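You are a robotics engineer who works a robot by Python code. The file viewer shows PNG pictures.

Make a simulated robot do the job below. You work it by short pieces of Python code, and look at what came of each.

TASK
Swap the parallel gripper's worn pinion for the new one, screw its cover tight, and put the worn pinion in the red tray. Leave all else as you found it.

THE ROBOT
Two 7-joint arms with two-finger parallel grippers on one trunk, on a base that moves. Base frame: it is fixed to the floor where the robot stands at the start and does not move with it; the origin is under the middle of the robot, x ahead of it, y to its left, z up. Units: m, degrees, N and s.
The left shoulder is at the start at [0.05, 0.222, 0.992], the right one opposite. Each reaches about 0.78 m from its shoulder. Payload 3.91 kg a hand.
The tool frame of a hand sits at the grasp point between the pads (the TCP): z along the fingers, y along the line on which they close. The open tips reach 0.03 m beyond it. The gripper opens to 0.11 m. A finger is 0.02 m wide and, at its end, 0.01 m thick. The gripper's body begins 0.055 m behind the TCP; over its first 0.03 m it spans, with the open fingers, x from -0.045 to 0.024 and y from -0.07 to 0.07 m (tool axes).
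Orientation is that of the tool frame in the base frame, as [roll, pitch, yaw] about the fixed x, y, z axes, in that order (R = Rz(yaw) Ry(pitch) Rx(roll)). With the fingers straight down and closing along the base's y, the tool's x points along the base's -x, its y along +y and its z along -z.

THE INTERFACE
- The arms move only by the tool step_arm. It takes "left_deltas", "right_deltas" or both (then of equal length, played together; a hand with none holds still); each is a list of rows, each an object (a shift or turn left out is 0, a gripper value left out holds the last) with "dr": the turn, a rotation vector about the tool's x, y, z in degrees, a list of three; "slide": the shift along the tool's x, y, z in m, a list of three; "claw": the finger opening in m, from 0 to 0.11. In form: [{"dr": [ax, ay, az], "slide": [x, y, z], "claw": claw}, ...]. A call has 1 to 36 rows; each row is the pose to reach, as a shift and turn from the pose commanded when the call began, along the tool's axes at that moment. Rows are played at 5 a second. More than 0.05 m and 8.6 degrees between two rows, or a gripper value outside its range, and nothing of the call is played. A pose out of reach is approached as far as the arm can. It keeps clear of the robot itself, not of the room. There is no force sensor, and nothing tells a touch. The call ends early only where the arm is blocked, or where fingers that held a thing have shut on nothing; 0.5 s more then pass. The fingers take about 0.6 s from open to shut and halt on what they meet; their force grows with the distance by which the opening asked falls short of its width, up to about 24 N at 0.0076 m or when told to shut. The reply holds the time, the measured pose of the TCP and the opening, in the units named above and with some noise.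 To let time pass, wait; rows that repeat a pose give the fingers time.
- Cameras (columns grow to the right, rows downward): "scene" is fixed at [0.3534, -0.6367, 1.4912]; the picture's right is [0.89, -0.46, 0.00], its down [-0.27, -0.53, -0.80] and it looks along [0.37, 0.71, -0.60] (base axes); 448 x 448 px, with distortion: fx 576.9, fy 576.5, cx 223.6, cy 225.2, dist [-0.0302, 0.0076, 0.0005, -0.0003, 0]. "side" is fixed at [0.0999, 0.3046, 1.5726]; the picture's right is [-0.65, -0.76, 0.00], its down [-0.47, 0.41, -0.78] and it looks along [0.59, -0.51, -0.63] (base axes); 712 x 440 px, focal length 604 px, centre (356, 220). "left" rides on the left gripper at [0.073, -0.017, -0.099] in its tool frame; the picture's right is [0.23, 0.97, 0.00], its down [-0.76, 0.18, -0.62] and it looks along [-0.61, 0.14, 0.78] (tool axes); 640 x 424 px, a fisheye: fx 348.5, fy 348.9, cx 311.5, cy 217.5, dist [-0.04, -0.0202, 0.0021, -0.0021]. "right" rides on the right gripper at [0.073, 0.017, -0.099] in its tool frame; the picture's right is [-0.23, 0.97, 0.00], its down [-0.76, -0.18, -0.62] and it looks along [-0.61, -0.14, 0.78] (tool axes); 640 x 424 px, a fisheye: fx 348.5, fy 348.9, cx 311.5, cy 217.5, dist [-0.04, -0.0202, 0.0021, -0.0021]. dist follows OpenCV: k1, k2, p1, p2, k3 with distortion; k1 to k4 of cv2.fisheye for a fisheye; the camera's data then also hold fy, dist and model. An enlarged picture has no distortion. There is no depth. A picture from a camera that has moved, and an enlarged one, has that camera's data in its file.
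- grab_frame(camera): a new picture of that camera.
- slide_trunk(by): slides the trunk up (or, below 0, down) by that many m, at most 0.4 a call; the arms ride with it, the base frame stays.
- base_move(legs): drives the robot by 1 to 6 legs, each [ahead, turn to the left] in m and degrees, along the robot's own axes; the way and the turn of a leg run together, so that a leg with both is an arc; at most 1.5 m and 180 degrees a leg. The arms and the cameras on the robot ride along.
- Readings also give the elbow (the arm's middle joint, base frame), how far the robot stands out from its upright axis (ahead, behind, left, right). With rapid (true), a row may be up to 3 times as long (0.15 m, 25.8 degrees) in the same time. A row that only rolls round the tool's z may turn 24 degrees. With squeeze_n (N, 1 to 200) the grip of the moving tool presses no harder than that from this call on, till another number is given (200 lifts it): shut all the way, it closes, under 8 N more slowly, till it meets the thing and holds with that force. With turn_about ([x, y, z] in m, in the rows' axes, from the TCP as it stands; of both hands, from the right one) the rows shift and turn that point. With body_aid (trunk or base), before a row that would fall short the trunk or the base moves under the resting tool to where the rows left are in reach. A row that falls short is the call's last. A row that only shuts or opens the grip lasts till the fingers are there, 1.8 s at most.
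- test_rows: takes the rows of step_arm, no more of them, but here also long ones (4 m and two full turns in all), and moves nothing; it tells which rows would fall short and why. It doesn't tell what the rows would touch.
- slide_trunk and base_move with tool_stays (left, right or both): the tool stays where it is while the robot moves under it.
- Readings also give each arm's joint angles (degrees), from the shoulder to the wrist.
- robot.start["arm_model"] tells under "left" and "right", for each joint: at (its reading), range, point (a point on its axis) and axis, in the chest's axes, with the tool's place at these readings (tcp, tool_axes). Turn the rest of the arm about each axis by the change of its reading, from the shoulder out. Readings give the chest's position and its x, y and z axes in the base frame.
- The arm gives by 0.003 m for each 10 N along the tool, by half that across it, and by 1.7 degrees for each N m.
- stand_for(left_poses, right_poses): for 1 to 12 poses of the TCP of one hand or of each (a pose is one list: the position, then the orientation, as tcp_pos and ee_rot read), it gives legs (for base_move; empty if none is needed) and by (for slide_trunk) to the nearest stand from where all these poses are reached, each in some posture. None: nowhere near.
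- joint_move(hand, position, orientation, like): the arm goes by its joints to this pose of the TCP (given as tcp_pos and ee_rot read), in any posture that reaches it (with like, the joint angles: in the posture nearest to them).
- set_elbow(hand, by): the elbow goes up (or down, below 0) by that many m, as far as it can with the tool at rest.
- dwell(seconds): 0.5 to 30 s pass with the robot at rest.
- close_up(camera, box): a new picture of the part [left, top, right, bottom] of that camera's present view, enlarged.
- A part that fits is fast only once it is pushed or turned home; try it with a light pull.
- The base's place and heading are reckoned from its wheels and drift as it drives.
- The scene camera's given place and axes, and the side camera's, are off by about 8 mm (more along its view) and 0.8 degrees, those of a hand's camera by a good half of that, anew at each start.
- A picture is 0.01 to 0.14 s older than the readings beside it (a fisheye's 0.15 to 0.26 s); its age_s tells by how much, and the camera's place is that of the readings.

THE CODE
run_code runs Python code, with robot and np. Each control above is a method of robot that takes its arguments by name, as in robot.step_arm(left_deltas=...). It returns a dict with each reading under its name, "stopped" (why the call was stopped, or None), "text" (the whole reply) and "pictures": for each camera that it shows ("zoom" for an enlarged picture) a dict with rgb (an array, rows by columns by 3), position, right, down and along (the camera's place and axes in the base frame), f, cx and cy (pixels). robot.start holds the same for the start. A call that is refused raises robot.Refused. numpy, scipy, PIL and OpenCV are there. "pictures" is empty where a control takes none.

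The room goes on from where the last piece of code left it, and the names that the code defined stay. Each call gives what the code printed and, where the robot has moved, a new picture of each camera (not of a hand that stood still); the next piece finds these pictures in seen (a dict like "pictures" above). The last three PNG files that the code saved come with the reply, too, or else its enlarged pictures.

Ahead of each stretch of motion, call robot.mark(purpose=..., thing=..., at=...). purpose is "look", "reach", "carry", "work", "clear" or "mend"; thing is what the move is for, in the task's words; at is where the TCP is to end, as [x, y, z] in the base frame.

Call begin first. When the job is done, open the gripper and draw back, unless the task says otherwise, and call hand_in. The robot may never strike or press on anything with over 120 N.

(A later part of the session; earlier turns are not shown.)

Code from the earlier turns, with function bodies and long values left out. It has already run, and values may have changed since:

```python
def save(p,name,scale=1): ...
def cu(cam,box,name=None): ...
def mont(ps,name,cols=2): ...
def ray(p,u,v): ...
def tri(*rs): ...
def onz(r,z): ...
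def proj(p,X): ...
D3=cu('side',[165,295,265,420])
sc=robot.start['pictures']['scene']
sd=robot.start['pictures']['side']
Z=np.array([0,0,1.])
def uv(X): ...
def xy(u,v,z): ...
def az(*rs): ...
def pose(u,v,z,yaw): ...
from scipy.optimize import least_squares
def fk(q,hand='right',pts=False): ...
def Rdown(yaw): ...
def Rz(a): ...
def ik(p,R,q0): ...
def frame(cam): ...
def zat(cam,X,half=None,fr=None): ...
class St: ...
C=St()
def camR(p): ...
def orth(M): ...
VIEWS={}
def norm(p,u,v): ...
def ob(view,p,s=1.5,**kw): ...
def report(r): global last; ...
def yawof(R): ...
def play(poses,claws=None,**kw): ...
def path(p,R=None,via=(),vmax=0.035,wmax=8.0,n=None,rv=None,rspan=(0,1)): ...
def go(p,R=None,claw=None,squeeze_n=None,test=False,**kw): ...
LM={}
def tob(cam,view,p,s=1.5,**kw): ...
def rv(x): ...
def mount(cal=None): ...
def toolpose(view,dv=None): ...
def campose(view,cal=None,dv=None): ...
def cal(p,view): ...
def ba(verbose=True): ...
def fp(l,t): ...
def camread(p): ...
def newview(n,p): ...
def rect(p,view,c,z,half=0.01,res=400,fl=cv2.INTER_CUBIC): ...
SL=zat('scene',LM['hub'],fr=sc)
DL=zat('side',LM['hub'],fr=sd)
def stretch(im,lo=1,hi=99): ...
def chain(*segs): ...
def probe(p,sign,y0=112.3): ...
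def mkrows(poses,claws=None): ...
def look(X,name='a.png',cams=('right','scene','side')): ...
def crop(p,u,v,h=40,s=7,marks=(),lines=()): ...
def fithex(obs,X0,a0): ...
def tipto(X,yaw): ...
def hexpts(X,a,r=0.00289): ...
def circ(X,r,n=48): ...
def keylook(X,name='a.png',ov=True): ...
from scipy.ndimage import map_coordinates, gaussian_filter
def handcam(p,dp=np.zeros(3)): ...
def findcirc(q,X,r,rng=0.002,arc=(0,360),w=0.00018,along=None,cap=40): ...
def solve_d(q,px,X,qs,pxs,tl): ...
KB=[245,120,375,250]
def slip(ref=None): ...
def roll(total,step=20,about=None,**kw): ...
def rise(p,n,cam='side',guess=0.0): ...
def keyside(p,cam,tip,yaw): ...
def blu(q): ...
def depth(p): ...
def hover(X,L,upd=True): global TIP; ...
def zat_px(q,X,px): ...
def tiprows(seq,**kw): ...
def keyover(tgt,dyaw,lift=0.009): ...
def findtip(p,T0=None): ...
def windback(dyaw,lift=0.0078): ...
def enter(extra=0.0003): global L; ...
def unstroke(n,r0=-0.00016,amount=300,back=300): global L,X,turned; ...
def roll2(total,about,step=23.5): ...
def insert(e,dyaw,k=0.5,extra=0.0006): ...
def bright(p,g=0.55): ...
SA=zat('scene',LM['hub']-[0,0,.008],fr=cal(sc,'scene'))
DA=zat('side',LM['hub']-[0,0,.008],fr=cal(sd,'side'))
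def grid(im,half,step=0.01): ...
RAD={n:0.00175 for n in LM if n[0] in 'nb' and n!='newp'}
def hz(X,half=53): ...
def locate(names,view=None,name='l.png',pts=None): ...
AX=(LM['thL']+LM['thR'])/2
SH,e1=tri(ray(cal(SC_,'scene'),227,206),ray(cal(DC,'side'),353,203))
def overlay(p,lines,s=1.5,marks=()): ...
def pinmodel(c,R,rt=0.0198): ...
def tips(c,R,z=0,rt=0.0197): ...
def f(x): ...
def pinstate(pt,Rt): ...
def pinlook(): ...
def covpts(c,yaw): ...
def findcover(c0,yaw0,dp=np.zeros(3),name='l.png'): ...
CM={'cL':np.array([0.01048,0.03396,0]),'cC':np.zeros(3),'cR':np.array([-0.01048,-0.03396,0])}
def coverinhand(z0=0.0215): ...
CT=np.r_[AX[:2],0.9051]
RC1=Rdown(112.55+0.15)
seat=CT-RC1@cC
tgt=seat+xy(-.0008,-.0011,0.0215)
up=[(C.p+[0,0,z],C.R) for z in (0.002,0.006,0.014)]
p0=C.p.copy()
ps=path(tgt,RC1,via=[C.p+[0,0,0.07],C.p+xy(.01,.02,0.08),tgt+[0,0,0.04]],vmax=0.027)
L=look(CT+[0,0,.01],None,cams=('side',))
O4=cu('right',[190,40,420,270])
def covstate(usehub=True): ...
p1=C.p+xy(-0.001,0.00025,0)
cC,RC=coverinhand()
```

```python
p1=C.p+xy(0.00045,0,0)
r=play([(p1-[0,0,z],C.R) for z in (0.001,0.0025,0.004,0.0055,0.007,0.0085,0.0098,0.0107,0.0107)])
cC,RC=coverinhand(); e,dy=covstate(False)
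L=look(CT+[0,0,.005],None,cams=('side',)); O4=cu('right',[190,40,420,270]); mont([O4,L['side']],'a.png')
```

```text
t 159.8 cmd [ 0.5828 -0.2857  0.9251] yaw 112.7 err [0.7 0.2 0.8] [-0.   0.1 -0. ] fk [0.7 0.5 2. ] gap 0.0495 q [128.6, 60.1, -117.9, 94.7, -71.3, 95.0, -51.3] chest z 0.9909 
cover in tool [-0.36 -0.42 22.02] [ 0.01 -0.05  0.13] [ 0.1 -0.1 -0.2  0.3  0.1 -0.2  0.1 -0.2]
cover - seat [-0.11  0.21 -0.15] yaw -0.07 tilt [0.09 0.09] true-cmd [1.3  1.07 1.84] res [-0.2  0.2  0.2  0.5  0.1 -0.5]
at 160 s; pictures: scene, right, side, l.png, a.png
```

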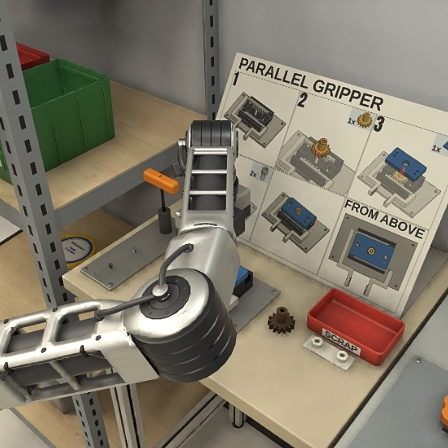

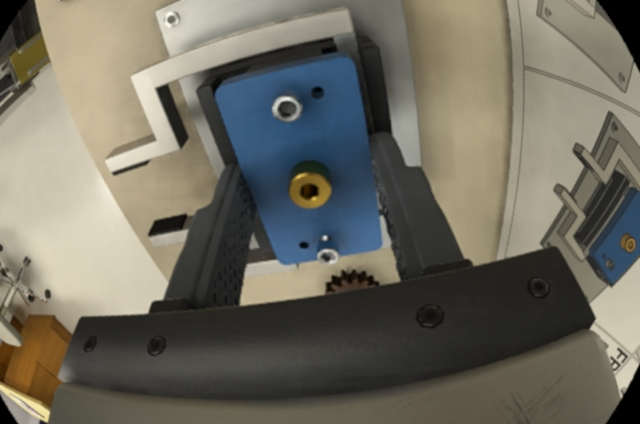

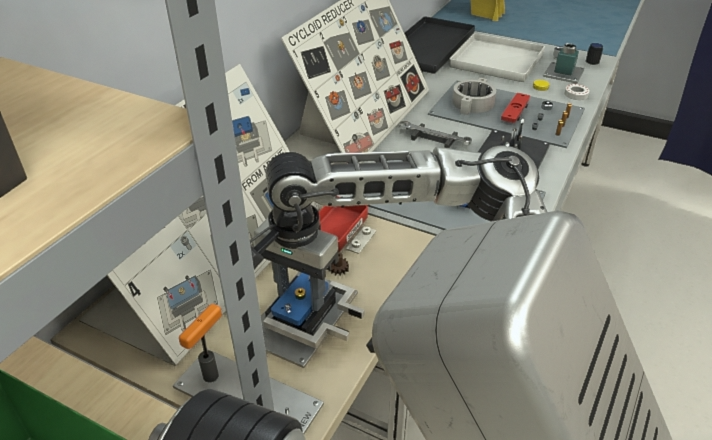

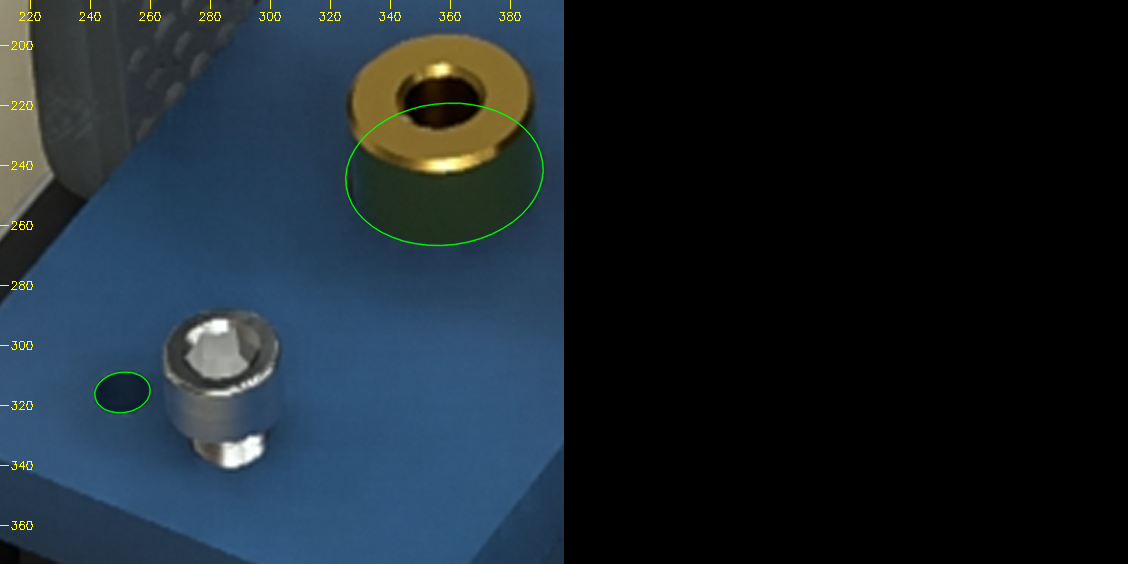

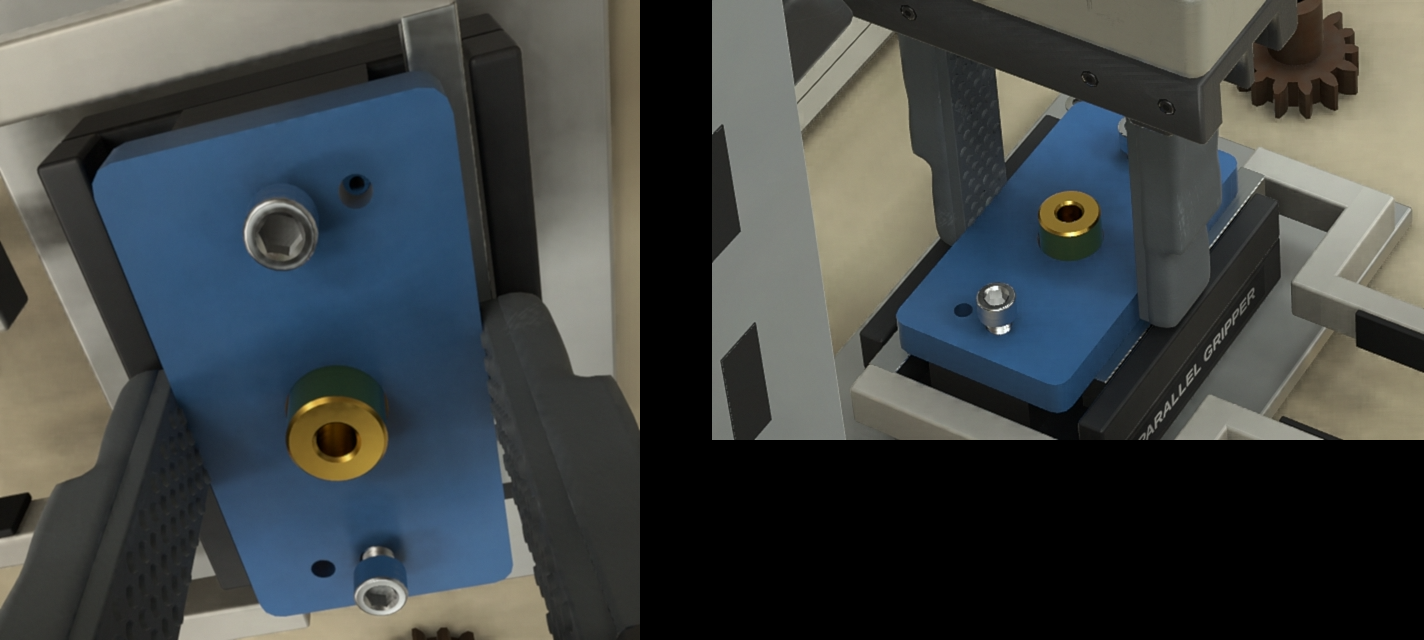

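```python
O2=zat('scene',LM['keyhole']+[0,0,0.04],fr=cal(sc,'scene')); O3=zat('side',LM['keyhole']+[0,0,0.04],fr=cal(sd,'side'))
def keyside2(p,cam,tip,yaw,rng=0.003):
    q=cal(p,cam); d=q['position']-tip; d[2]=0; d/=np.linalg.norm(d); n=np.cross(Z,d)
    im=gaussian_filter(np.asarray(p['rgb']).astype(float),(0.5,0.5,0))
    Vx=hexpts(np.zeros(3),yaw+30)[:6]; lat=Vx@n
    sel=[lat.min(),lat.max()]+[l for l,v in zip(lat,Vx) if v@d>0 and abs(l)<lat.max()-0.0006]
    g=np.arange(-0.008,0.008,0.00002); hs=np.linspace(-0.003,0.003,12)
    px=proj(q,(tip+g[:,None,None]*n+hs[None,:,None]*Z).reshape(-1,3))
    pr=np.stack([map_coordinates(im[...,k],[px[:,1],px[:,0]],order=1) for k in range(3)],-1).reshape(len(g),-1,3).mean(1)
    gr=np.sqrt(np.linalg.norm(gaussian_filter(pr,(6,0),order=(1,0)),axis=1))
    sh=np.arange(-rng,rng,0.00002); s=sum(np.interp(sh+l,g,gr) for l in sel)
    return n,sh[s.argmax()]
for h in (0.006,0.015,0.025,0.035):
    a=keyside2(O2,'scene',LM['keyhole']+[0,0,h],112.5); b=keyside2(O3,'side',LM['keyhole']+[0,0,h],112.5)
    d=np.linalg.solve(np.array([a[0][:2],b[0][:2]]),[a[1],b[1]]); print(h,uv(LM['keyhole']+np.r_[d,h])*1000)
mont([grid(rect(p,v,uv(LM['key5']),LM['key5'][2],half=0.04,res=640),0.04) for p,v in ((O2,'scene'),(O3,'side'),(D3,'side'))],'a.png',3); print(uv(LM['key5']))
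mont([O2,O3],'b.png')
HL=hz(LM['screwL']+[0,0,.004]); HR=hz(LM['screwR']+[0,0,.004]); VIEWS['cv']=(C.p+xy(.0013,.00107,.00184),handcam(HL)['toolR'])
mont([stretch(rect(p,'cv',uv(LM[n]),LM[n][2]+0.004,half=0.007,res=500)) for p,n in ((HL,'screwL'),(HR,'screwR'))],'c.png')
```

```text
0.006 [ 633.327  -125.4245  914.3291]
0.015 [ 633.1377 -125.6046  923.3291]
0.025 [ 632.8931 -125.8163  933.3291]
0.035 [ 632.6771 -126.0261  943.3291]
[ 0.6341 -0.1248  0.9806]
at 160 s; pictures: a.png, b.png, c.png
```

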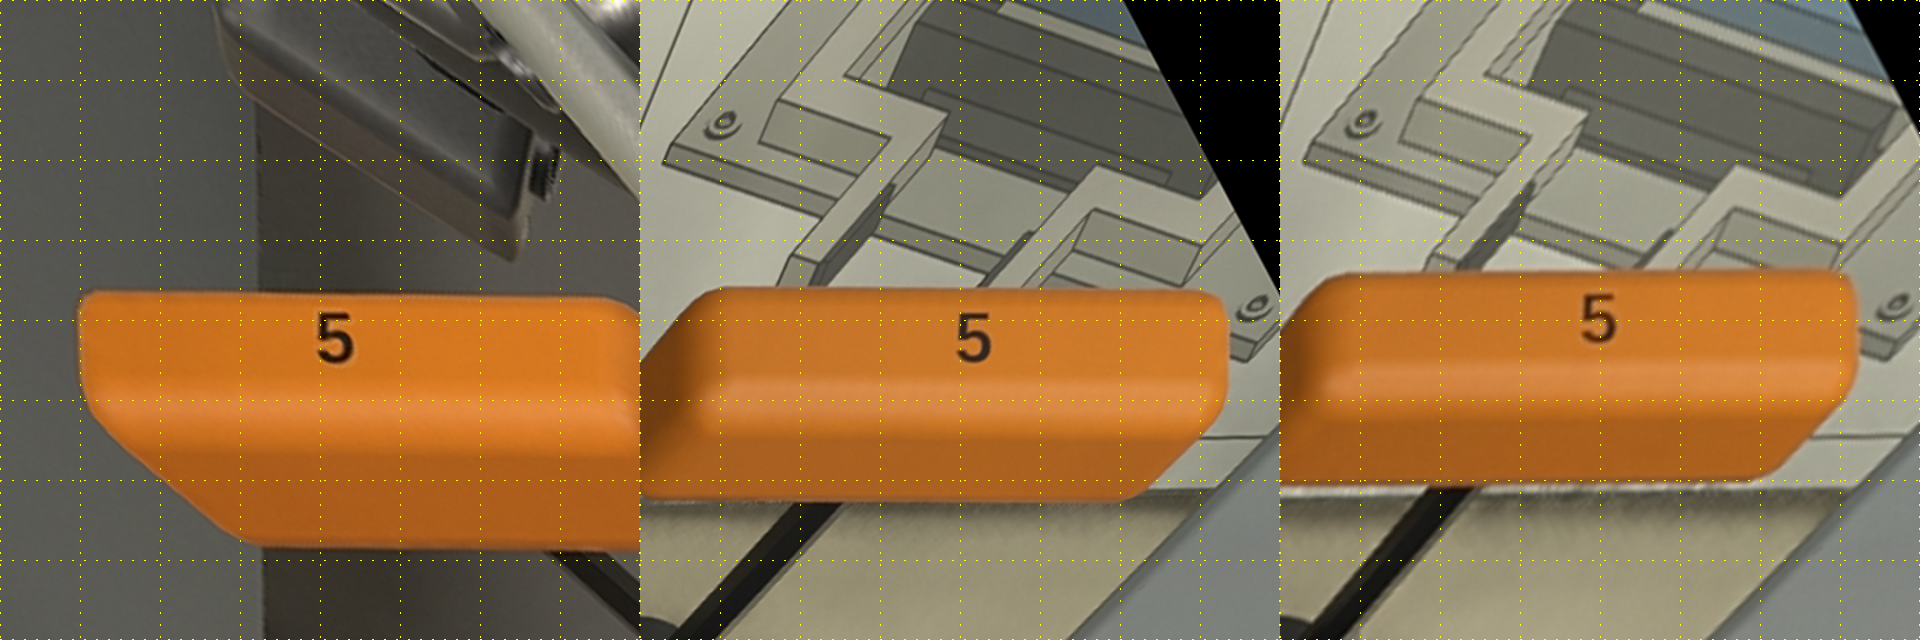

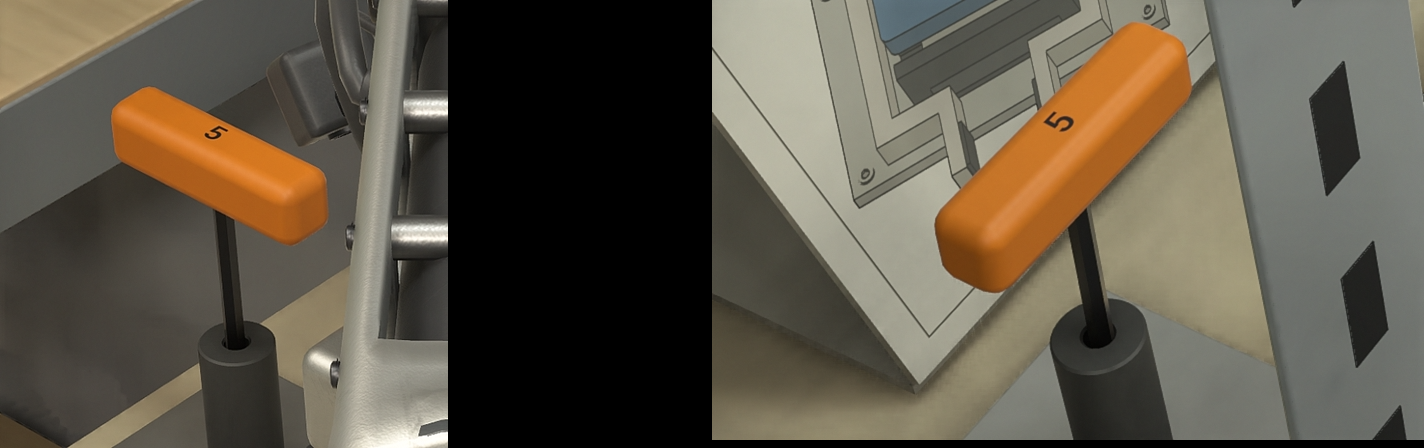

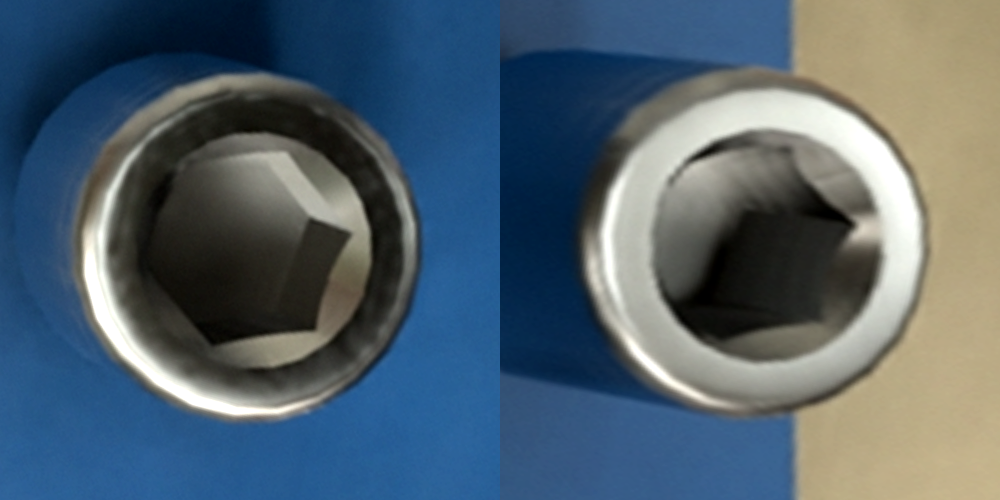

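```python
robot.mark(purpose="clear",thing="cover",at=[float(x) for x in C.p+[0,0,0.03]])
r=play([(C.p+[0,0,0.0012],C.R)]*2,[None,0.064])
upk=xy(-0.0224,-0.0207,1); upk/=np.linalg.norm(upk)
RK=rv(np.cross(Z,upk))@Rdown(111.6); KEYP2=xy(0.6315,-0.1278,0.9718)
robot.mark(purpose="reach",thing="hex key",at=[float(x) for x in KEYP2])
ps=path(KEYP2,RK,via=[C.p+[0,0,0.06],xy(0.625,-0.26,0.99),KEYP2+xy(0,-0.06,0.012)],vmax=0.028)
print([uv(p).round(3) for p,_ in ps])
r=play(ps+[ps[-1]],[None]*(len(ps)-2)+[0.04]*3)
pt,Rt=locate(['nFL','nNL','nNR'])
k5=xy(.63185,-.1268,.9806); print('handle top in tool',Rt.T@(k5-pt)*1000, 'tip',Rt.T@(k5-upk*0.115-pt)*1000)
SE=zat('scene',LM['hub']-[0,0,.008],fr=cal(sc,'scene')); DE=zat('side',LM['hub']-[0,0,.008],fr=cal(sd,'side')); mont([SE,DE,SA,DA],'b.png')
```

```text
t 160.5 cmd [ 0.5828 -0.2857  0.9263] yaw 112.7 err [ 0.8  0.3 -0.6] [-0.   0.1 -0. ] fk [0.5 0.2 0.5] gap 0.0643 q [128.6, 60.1, -117.9, 94.7, -71.3, 95.1, -51.3] chest z 0.9907 
[array([ 0.583, -0.286,  0.933]), array([ 0.586, -0.283,  0.951]), array([ 0.597, -0.272,  0.971]), array([ 0.609, -0.252,  0.981]), array([ 0.619, -0.228,  0.983]), array([ 0.625, -0.203,  0.982]), array([ 0.629, -0.178,  0.98 ]), array([ 0.631, -0.153,  0.976]), array([ 0.631, -0.134,  0.973]), array([ 0.632, -0.128,  0.972])]
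t 163.0 cmd [ 0.6315 -0.1278  0.9718] yaw 111.6 err [ 1.6 -1.7  0.4] [ 0.01  0.37 -0.01] fk [ 0.7 -2.3  0.2] gap 0.0402 q [124.0, 31.8, -112.7, 75.2, -61.7, 92.8, -42.3] chest z 0.9904 
true-cmd [ 0.89 -0.76  0.45] rot [-0.05  0.36 -0.03] res [ 0.2 -0.2  0.7  0.4 -0.9 -0.1]
handle top in tool [ 1.9219 -0.4173 -8.3201] tip [  2.0313   0.3122 106.6775]
at 163 s; pictures: scene, right, side, l.png, b.png
```

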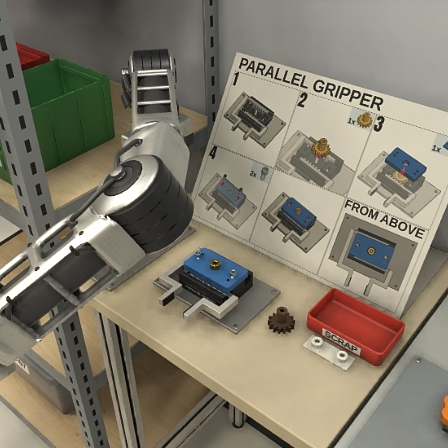

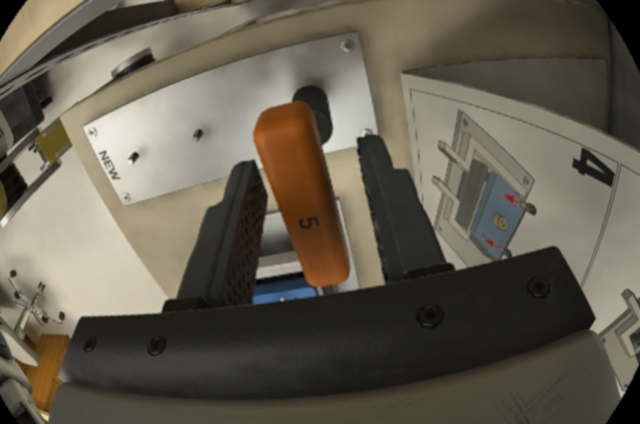

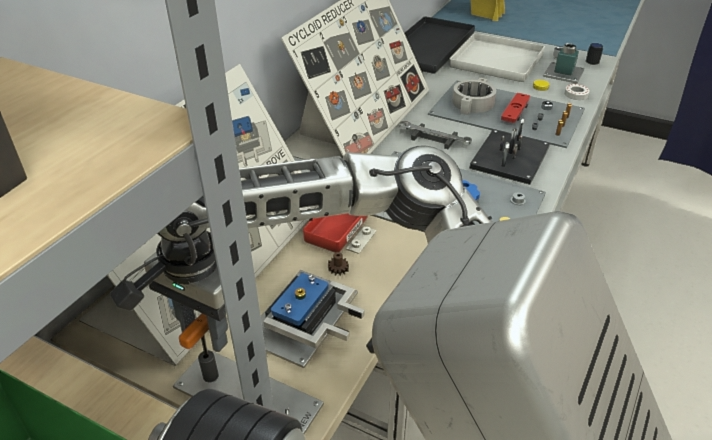

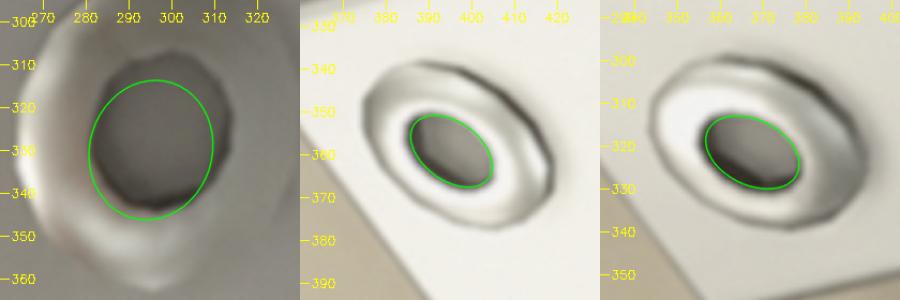

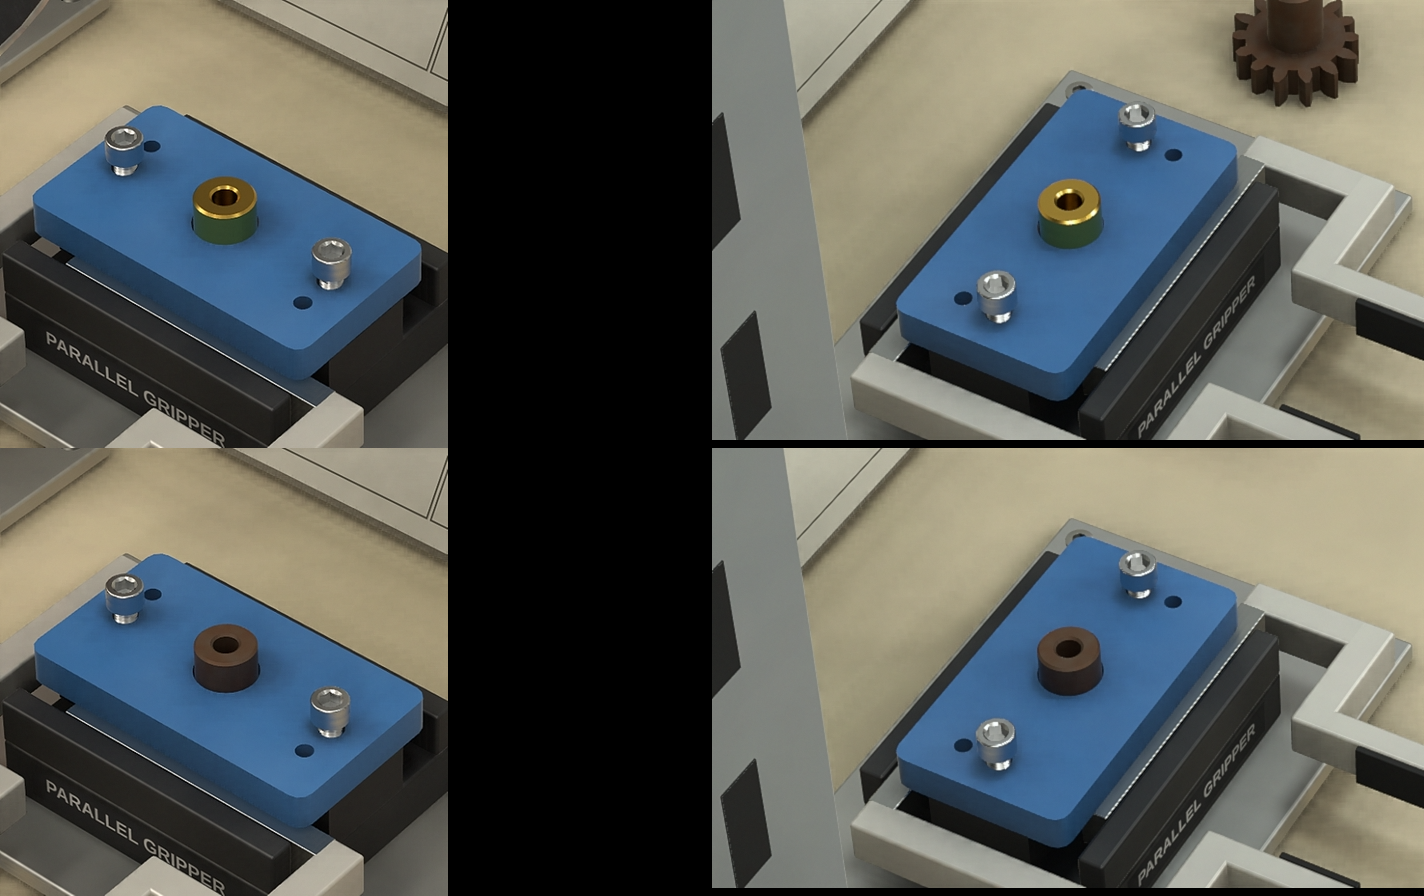

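```python
def headpos(n,ps,guess=0.004):
    rs=[]
    for p,c in ps:
        q=cal(p,c); cc,s=findcirc(q,LM[n]+[0,0,guess],0.0049,rng=0.0012,w=0.0003,cap=80); rs.append(ray(q,*proj(q,cc)[0]))
    Xh,e=tri(*rs); print(n,'head - tight place',(uv(Xh-LM[n])*1000).round(2),round(e*1000,2)); return Xh
for n in ('screwL','screwR'): headpos(n,((SL,'scene'),(DL,'side')),0)
HP={n:headpos(n,((SE,'scene'),(DE,'side'))) for n in ('screwL','screwR')}
p1=C.p+xy(-.0002,.0016,0)
r=play([(p1,C.R)]*3,[0.028,None,0.0])
G2_=cu('right',KB); X=HP['screwL'].copy(); X[2]=LM['screwL'][2]+0.004
TIP=np.array([0.0002,-0.0001,0.1066]); R1=Rdown(211.7); tgt=X+xy(-.0006,-.0003,0.0035)-R1@TIP
robot.mark(purpose="carry",thing="hex key to the cover's left screw",at=[float(x) for x in tgt])
up=[(C.p+upk*z,C.R) for z in (0.003,0.012,0.027,0.042,0.055)]
p0=C.p.copy(); C.p=up[-1][0]; ps=path(tgt,R1,via=[C.p+[0,0,0.02],tgt+[0,0,0.03]]); C.p=p0
r=play(up+ps+[ps[-1]])
L=look(X,'a.png'); e,dp=hover(X,L)
```

```text
screwL head - tight place [ 0.02  0.05 -0.19] 0.0
screwR head - tight place [-0.02 -0.05 -0.1 ] 0.02
screwL head - tight place [-0.03  0.08  3.85] 0.04
screwR head - tight place [-0.01 -0.11  3.91] 0.02
t 163.9 cmd [ 0.6313 -0.1262  0.9718] yaw 111.6 err [ 0.7 -0.5  0.8] [ 0.11  0.07 -0.01] fk [ 0.8 -1.6  0.4] gap 0.0175 q [124.0, 31.8, -112.5, 75.5, -61.8, 92.4, -41.9] chest z 0.9904 
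t 168.6 cmd [ 0.5831 -0.2514  1.0249] yaw -148.3 err [ 0.4  0.8 -0.3] [-0.03  0.2   0.3 ] fk [ 0.3  0.4 -0.4] gap 0.0175 q [129.1, 51.2, -104.3, 84.3, -67.3, 108.9, -147.7] chest z 0.991 
tip in tool [  0.13   0.6  106.6 ] 0.89
hover: tool shift [-0.22  0.83  0.52] tip-head [-0.89  1.19  4.02] res [-0.2 -0.3 -0.1 -0.6  0.7] score 32
at 169 s; pictures: scene, right, side, a.png, h.png
```

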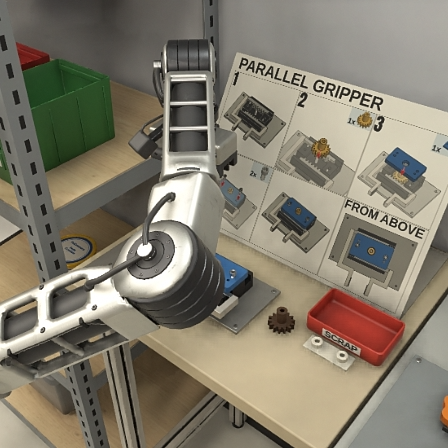

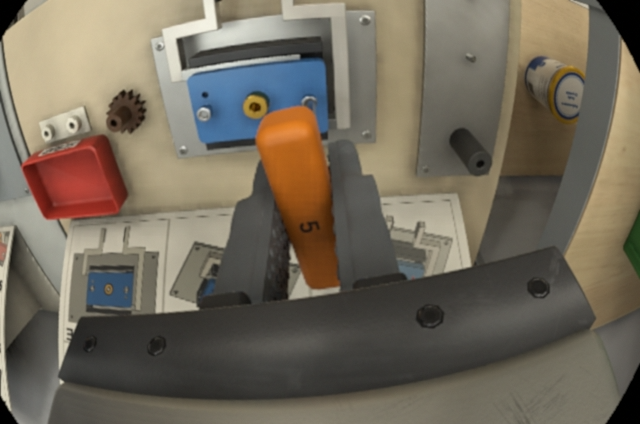

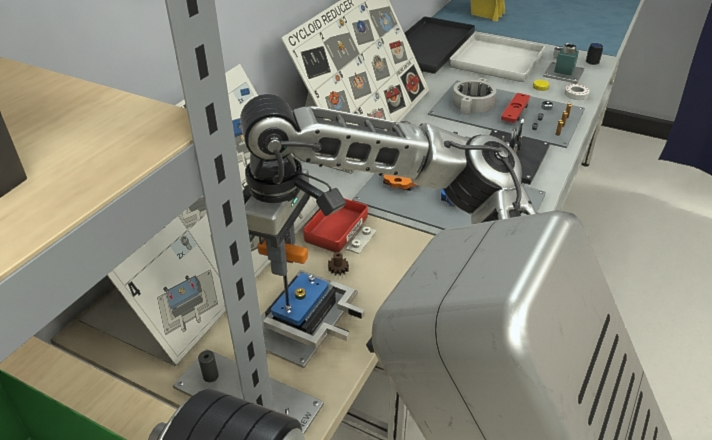

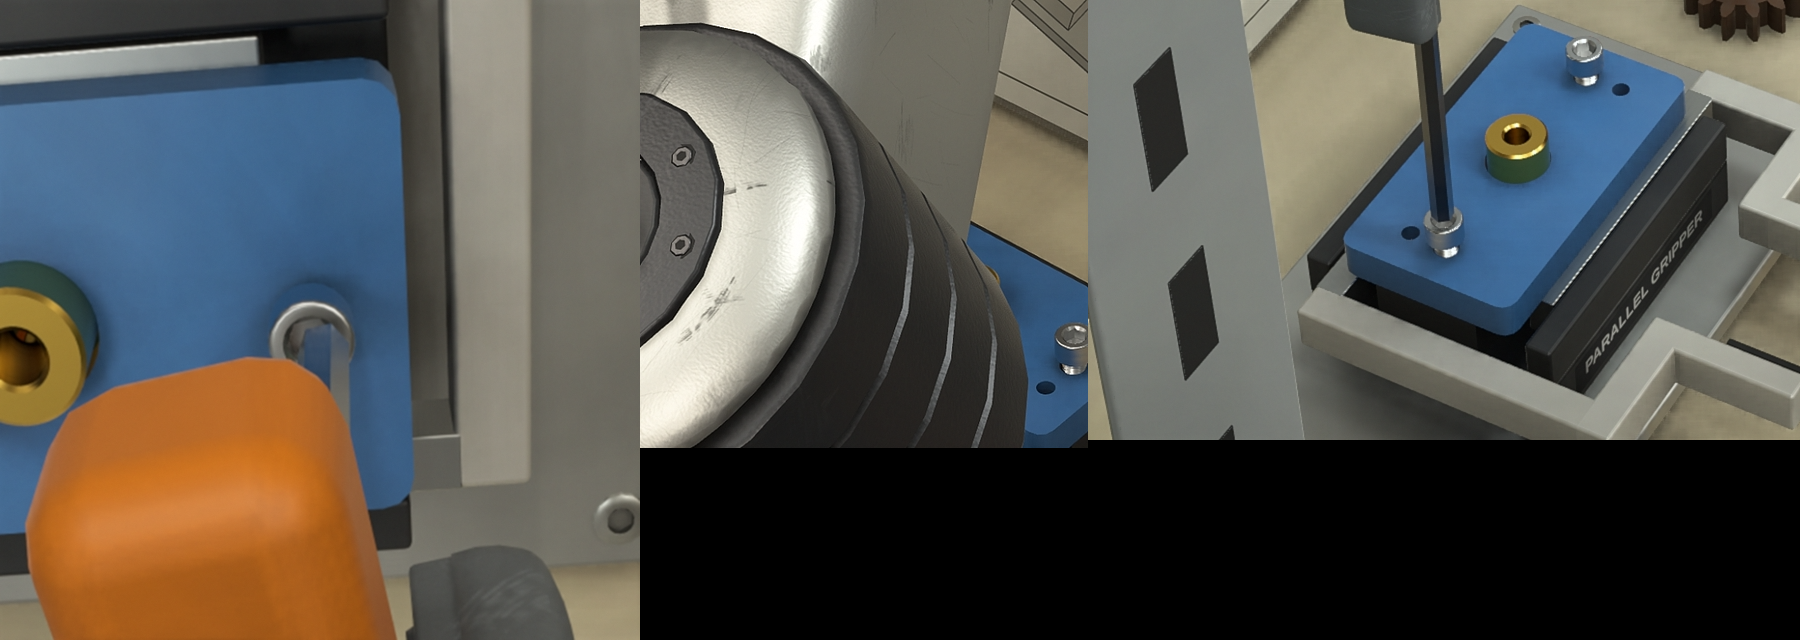

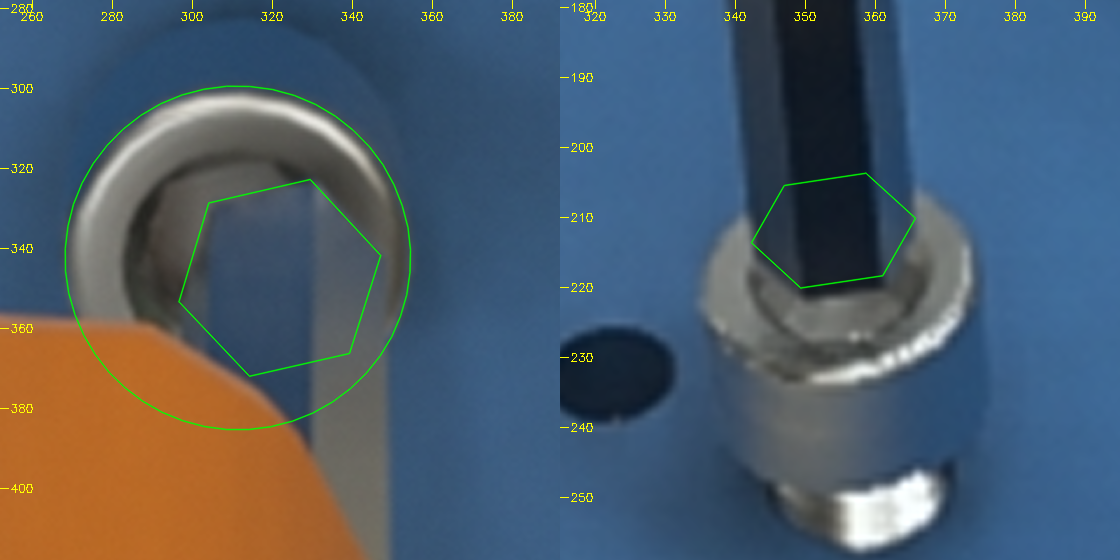

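```python
e,dp=hover(X,L)
robot.mark(purpose="work",thing="screw the cover's left screw tight with the hex key",at=[float(x) for x in LM['screwL']+[0,0,0.103]])
p1=C.p-np.array([0.9*e[0],0.9*e[1],0.0018])
r=play([(p1,C.R)]*2)
L=look(X,None,cams=('right','side')); e,dp=hover(X,L)
r0={n:rise(DL,n)[0] for n in ('screwL','screwR')}; print(r0)
if np.hypot(e[0],e[1])<0.0009:
    insert(e,0,k=0.75,extra=0.0014)
    L=keylook(X,ov=False); dd=depth(L['right']); print('height',(rise(L['side'],'screwL',guess=0.0035)[0]-r0['screwL'])*1000)
```

```text
tip in tool [  0.16   0.67 106.6 ] 0.98
hover: tool shift [-0.22  0.83  0.52] tip-head [-0.93  1.25  4.02] res [-0.2 -0.3 -0.1 -0.6  0.7] score 32
t 169.1 cmd [ 0.5839 -0.2526  1.0231] yaw -148.3 err [ 0.8  1.3 -0.8] [0.1  0.02 0.2 ] fk [ 1.  -0.5 -0.5] gap 0.0175 q [128.9, 51.4, -104.4, 84.2, -67.6, 108.7, -148.0] chest z 0.991 
tip in tool [  0.02   0.7  106.6 ] 0.87
hover: tool shift [-0.25  0.98  0.66] tip-head [-0.21  0.56  2.36] res [-0.3 -0.4 -0.1 -0.7  0.9] score 32
{'screwL': np.float64(-0.0001375000000000126), 'screwR': np.float64(6.87499999999508e-05)}
t 170.3 cmd [ 0.5841 -0.253   1.0163] yaw -148.3 err [0.2 0.4 4.8] [-0.05 -0.31  0.1 ] fk [-0.3  0.4  4.1] gap 0.0175 q [128.7, 51.7, -104.3, 84.5, -67.8, 108.5, -147.9] chest z 0.99 
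cam-derived err [-1.   0.6  5.4] [-0.03 -0.18  0.19]
depth in socket mm -1.78  side miss 1.28  score 32
height 3.85000000000002
at 170 s; pictures: scene, side, h.png, a.png
```

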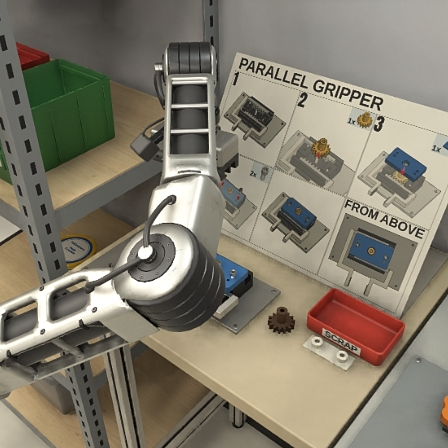

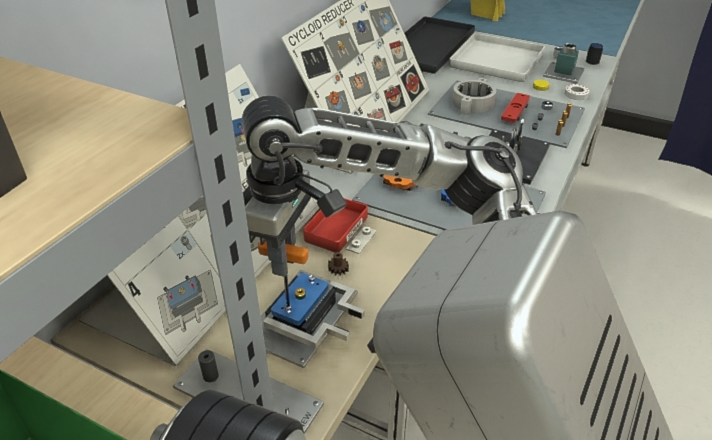

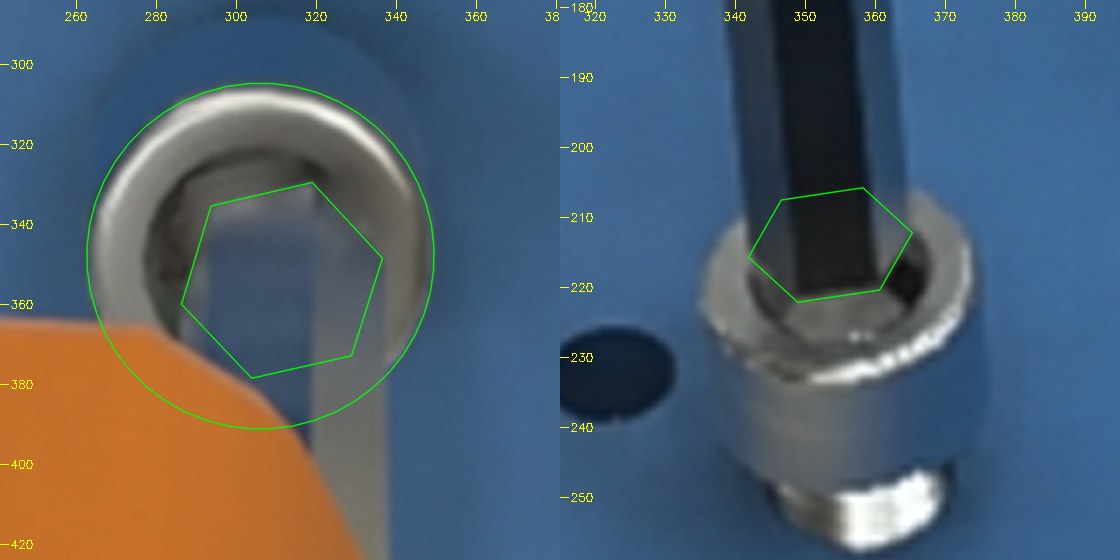

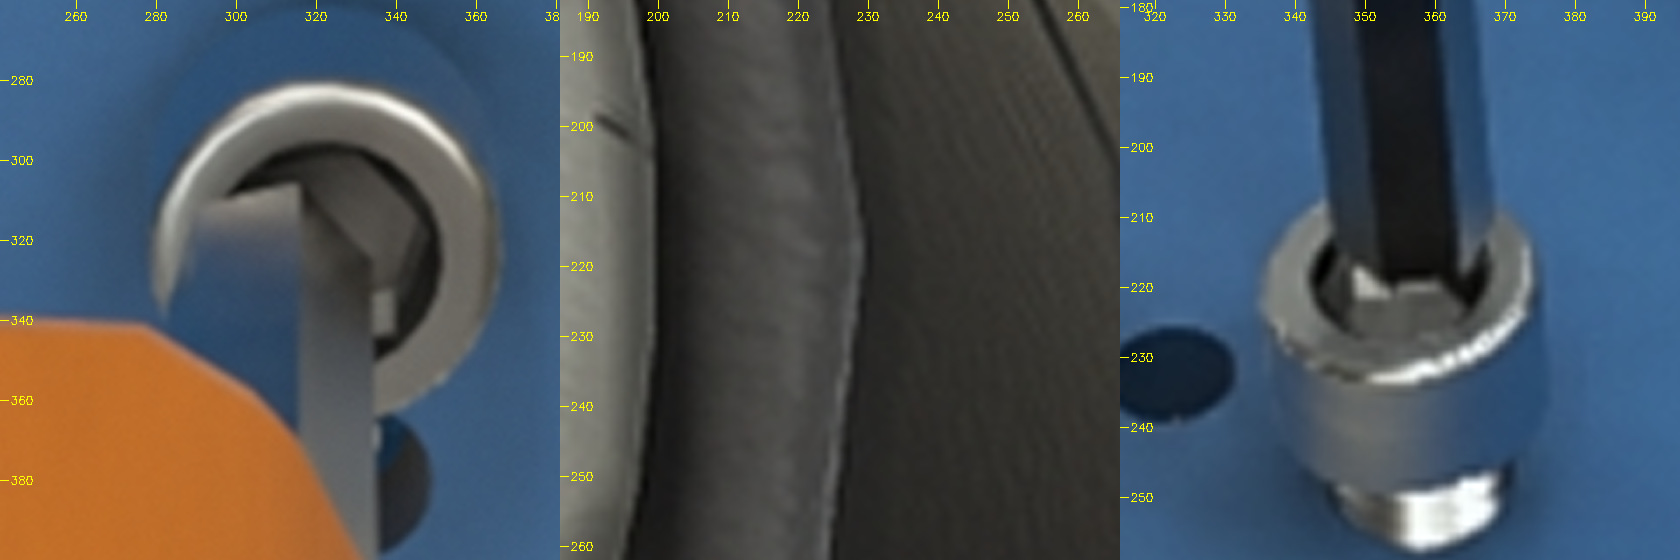

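```python
def miss(p):
    T,st=findtip(p); q=handcam(p); tip=C.p+q['toolR']@T; yw=yawof(C.R)
    c,s=findcirc(blu(q),tip,0.0049,rng=0.003,arc=(yw-13-110,yw-13+110)); print('tip',T*1000,'miss',uv(tip-c)*1000); return tip-c,T
m,T=miss(L['right'])
robot.mark(purpose="mend",thing="hex key into the left screw's socket",at=[float(x) for x in C.p-m])
p0=C.p.copy(); p1=C.p-m*0.8
r=play([(p0+[0,0,0.004],C.R),(p0+[0,0,0.0068],C.R),(p1+[0,0,0.008],C.R),(p1+[0,0,0.007],C.R),(p1+[0,0,0.0056],C.R),(p1+[0,0,0.0056],C.R),(p1+[0,0,0.0056],C.R)])
L=look(X,None,cams=('right','side')); e,dp=hover(X,L)
```

```text
tip [  0.095   0.355 106.6  ] miss [ 0.6513 -1.6248  0.    ]
t 171.8 cmd [ 0.5835 -0.2517  1.0219] yaw -148.3 err [0.4 1.2 0.3] [0.1  0.02 0.2 ] fk [ 1.1  1.2 -0. ] gap 0.0175 q [128.6, 51.6, -104.0, 84.6, -67.7, 108.7, -147.6] chest z 0.9913 
tip in tool [ -0.01   0.   106.6 ] 0.73
hover: tool shift [-0.49  0.25  0.83] tip-head [-0.32 -0.28  1.33] res [-0.3 -0.5 -0.2 -0.9  1.2] score 32
at 172 s; pictures: scene, side, h.png
```

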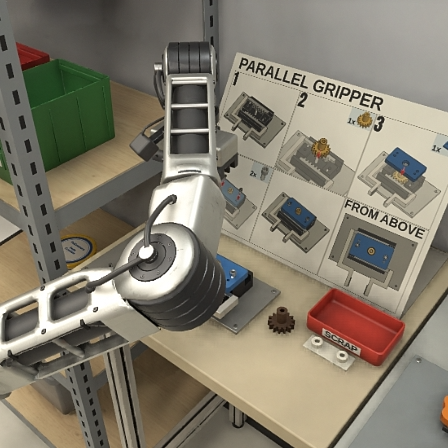

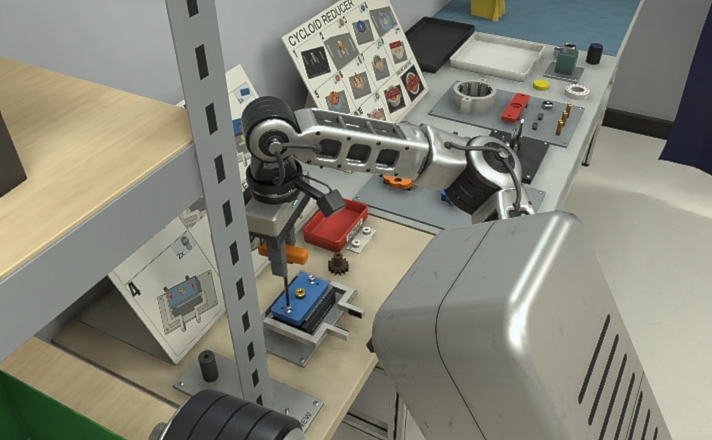

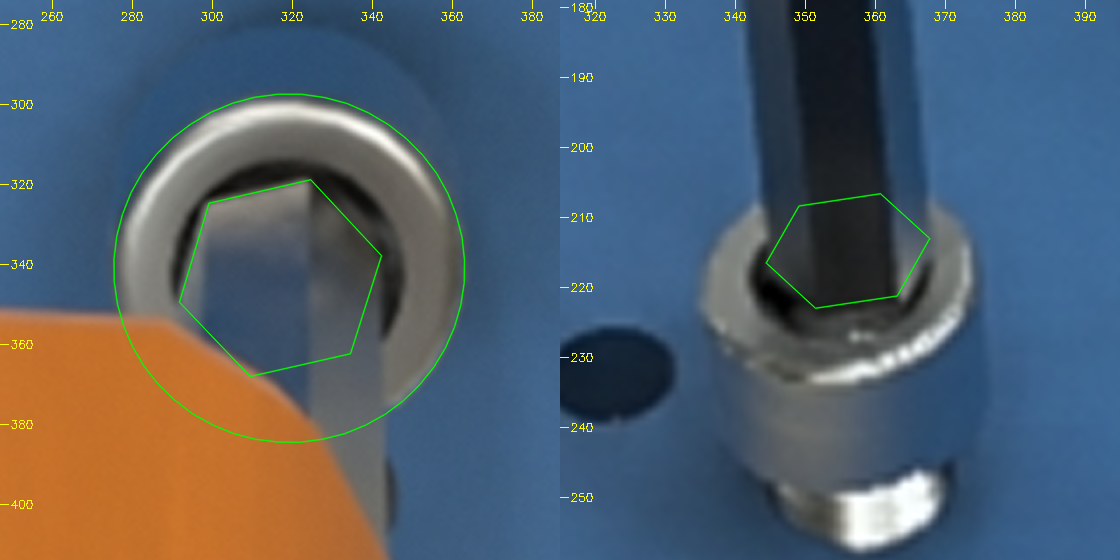

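```python
robot.mark(purpose="work",thing="screw the cover's left screw tight with the hex key",at=[float(x) for x in LM['screwL']+[0,0,0.103]])
insert(e,0,k=0.8,extra=0.0012)
L=look(X,None,cams=('right',)); dd=depth(L['right'])
def height(n,guess):
    hs=[rise(zat('side',LM[n]+[0.002*i,0,0],fr=cal(sd,'side')),n,guess=guess)[0]-r0[n] for i in range(2)]
    return float(np.mean(hs))
if dd>0.0019:
    t0=C.p+C.R@TIP
    an=np.cumsum([4,8,12,17,22,23,23,23,23,23,23,23,23,22,17,9,5]); an=-an*300/an[-1]
    r=tiprows([(t0,a) for a in an]); cw=300
L=keylook(X,ov=False); depth(L['right']); slip(G2_); h=height('screwL',0.0034); print('height',h*1000)
```

```text
t 173.1 cmd [ 0.5838 -0.2515  1.0165] yaw -148.3 err [0.2 0.7 0.2] [-0.  -0.   0.2] fk [1.1 1.6 1.3] gap 0.0175 q [128.2, 51.8, -104.1, 85.1, -67.9, 108.2, -147.4] chest z 0.9914 
depth in socket mm 2.45  side miss 0.09  score 31
t 177.0 cmd [ 0.5838 -0.2515  1.0165] yaw -88.3 err [0.4 2.7 0.3] [-0.34  0.23 -0.1 ] fk [1.  0.4 0.7] gap 0.0175 q [144.8, 45.8, -131.0, 84.9, -55.5, 96.9, 146.7] chest z 0.992 
cam-derived err [1.2 1.9 0.9] [-0.22  0.18 -0.24]
depth in socket mm 3.54  side miss 0.15  score 31
label shift px 2 1 0.68
height 3.1374999999999043
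at 177 s; pictures: scene, right, side, a.png
```

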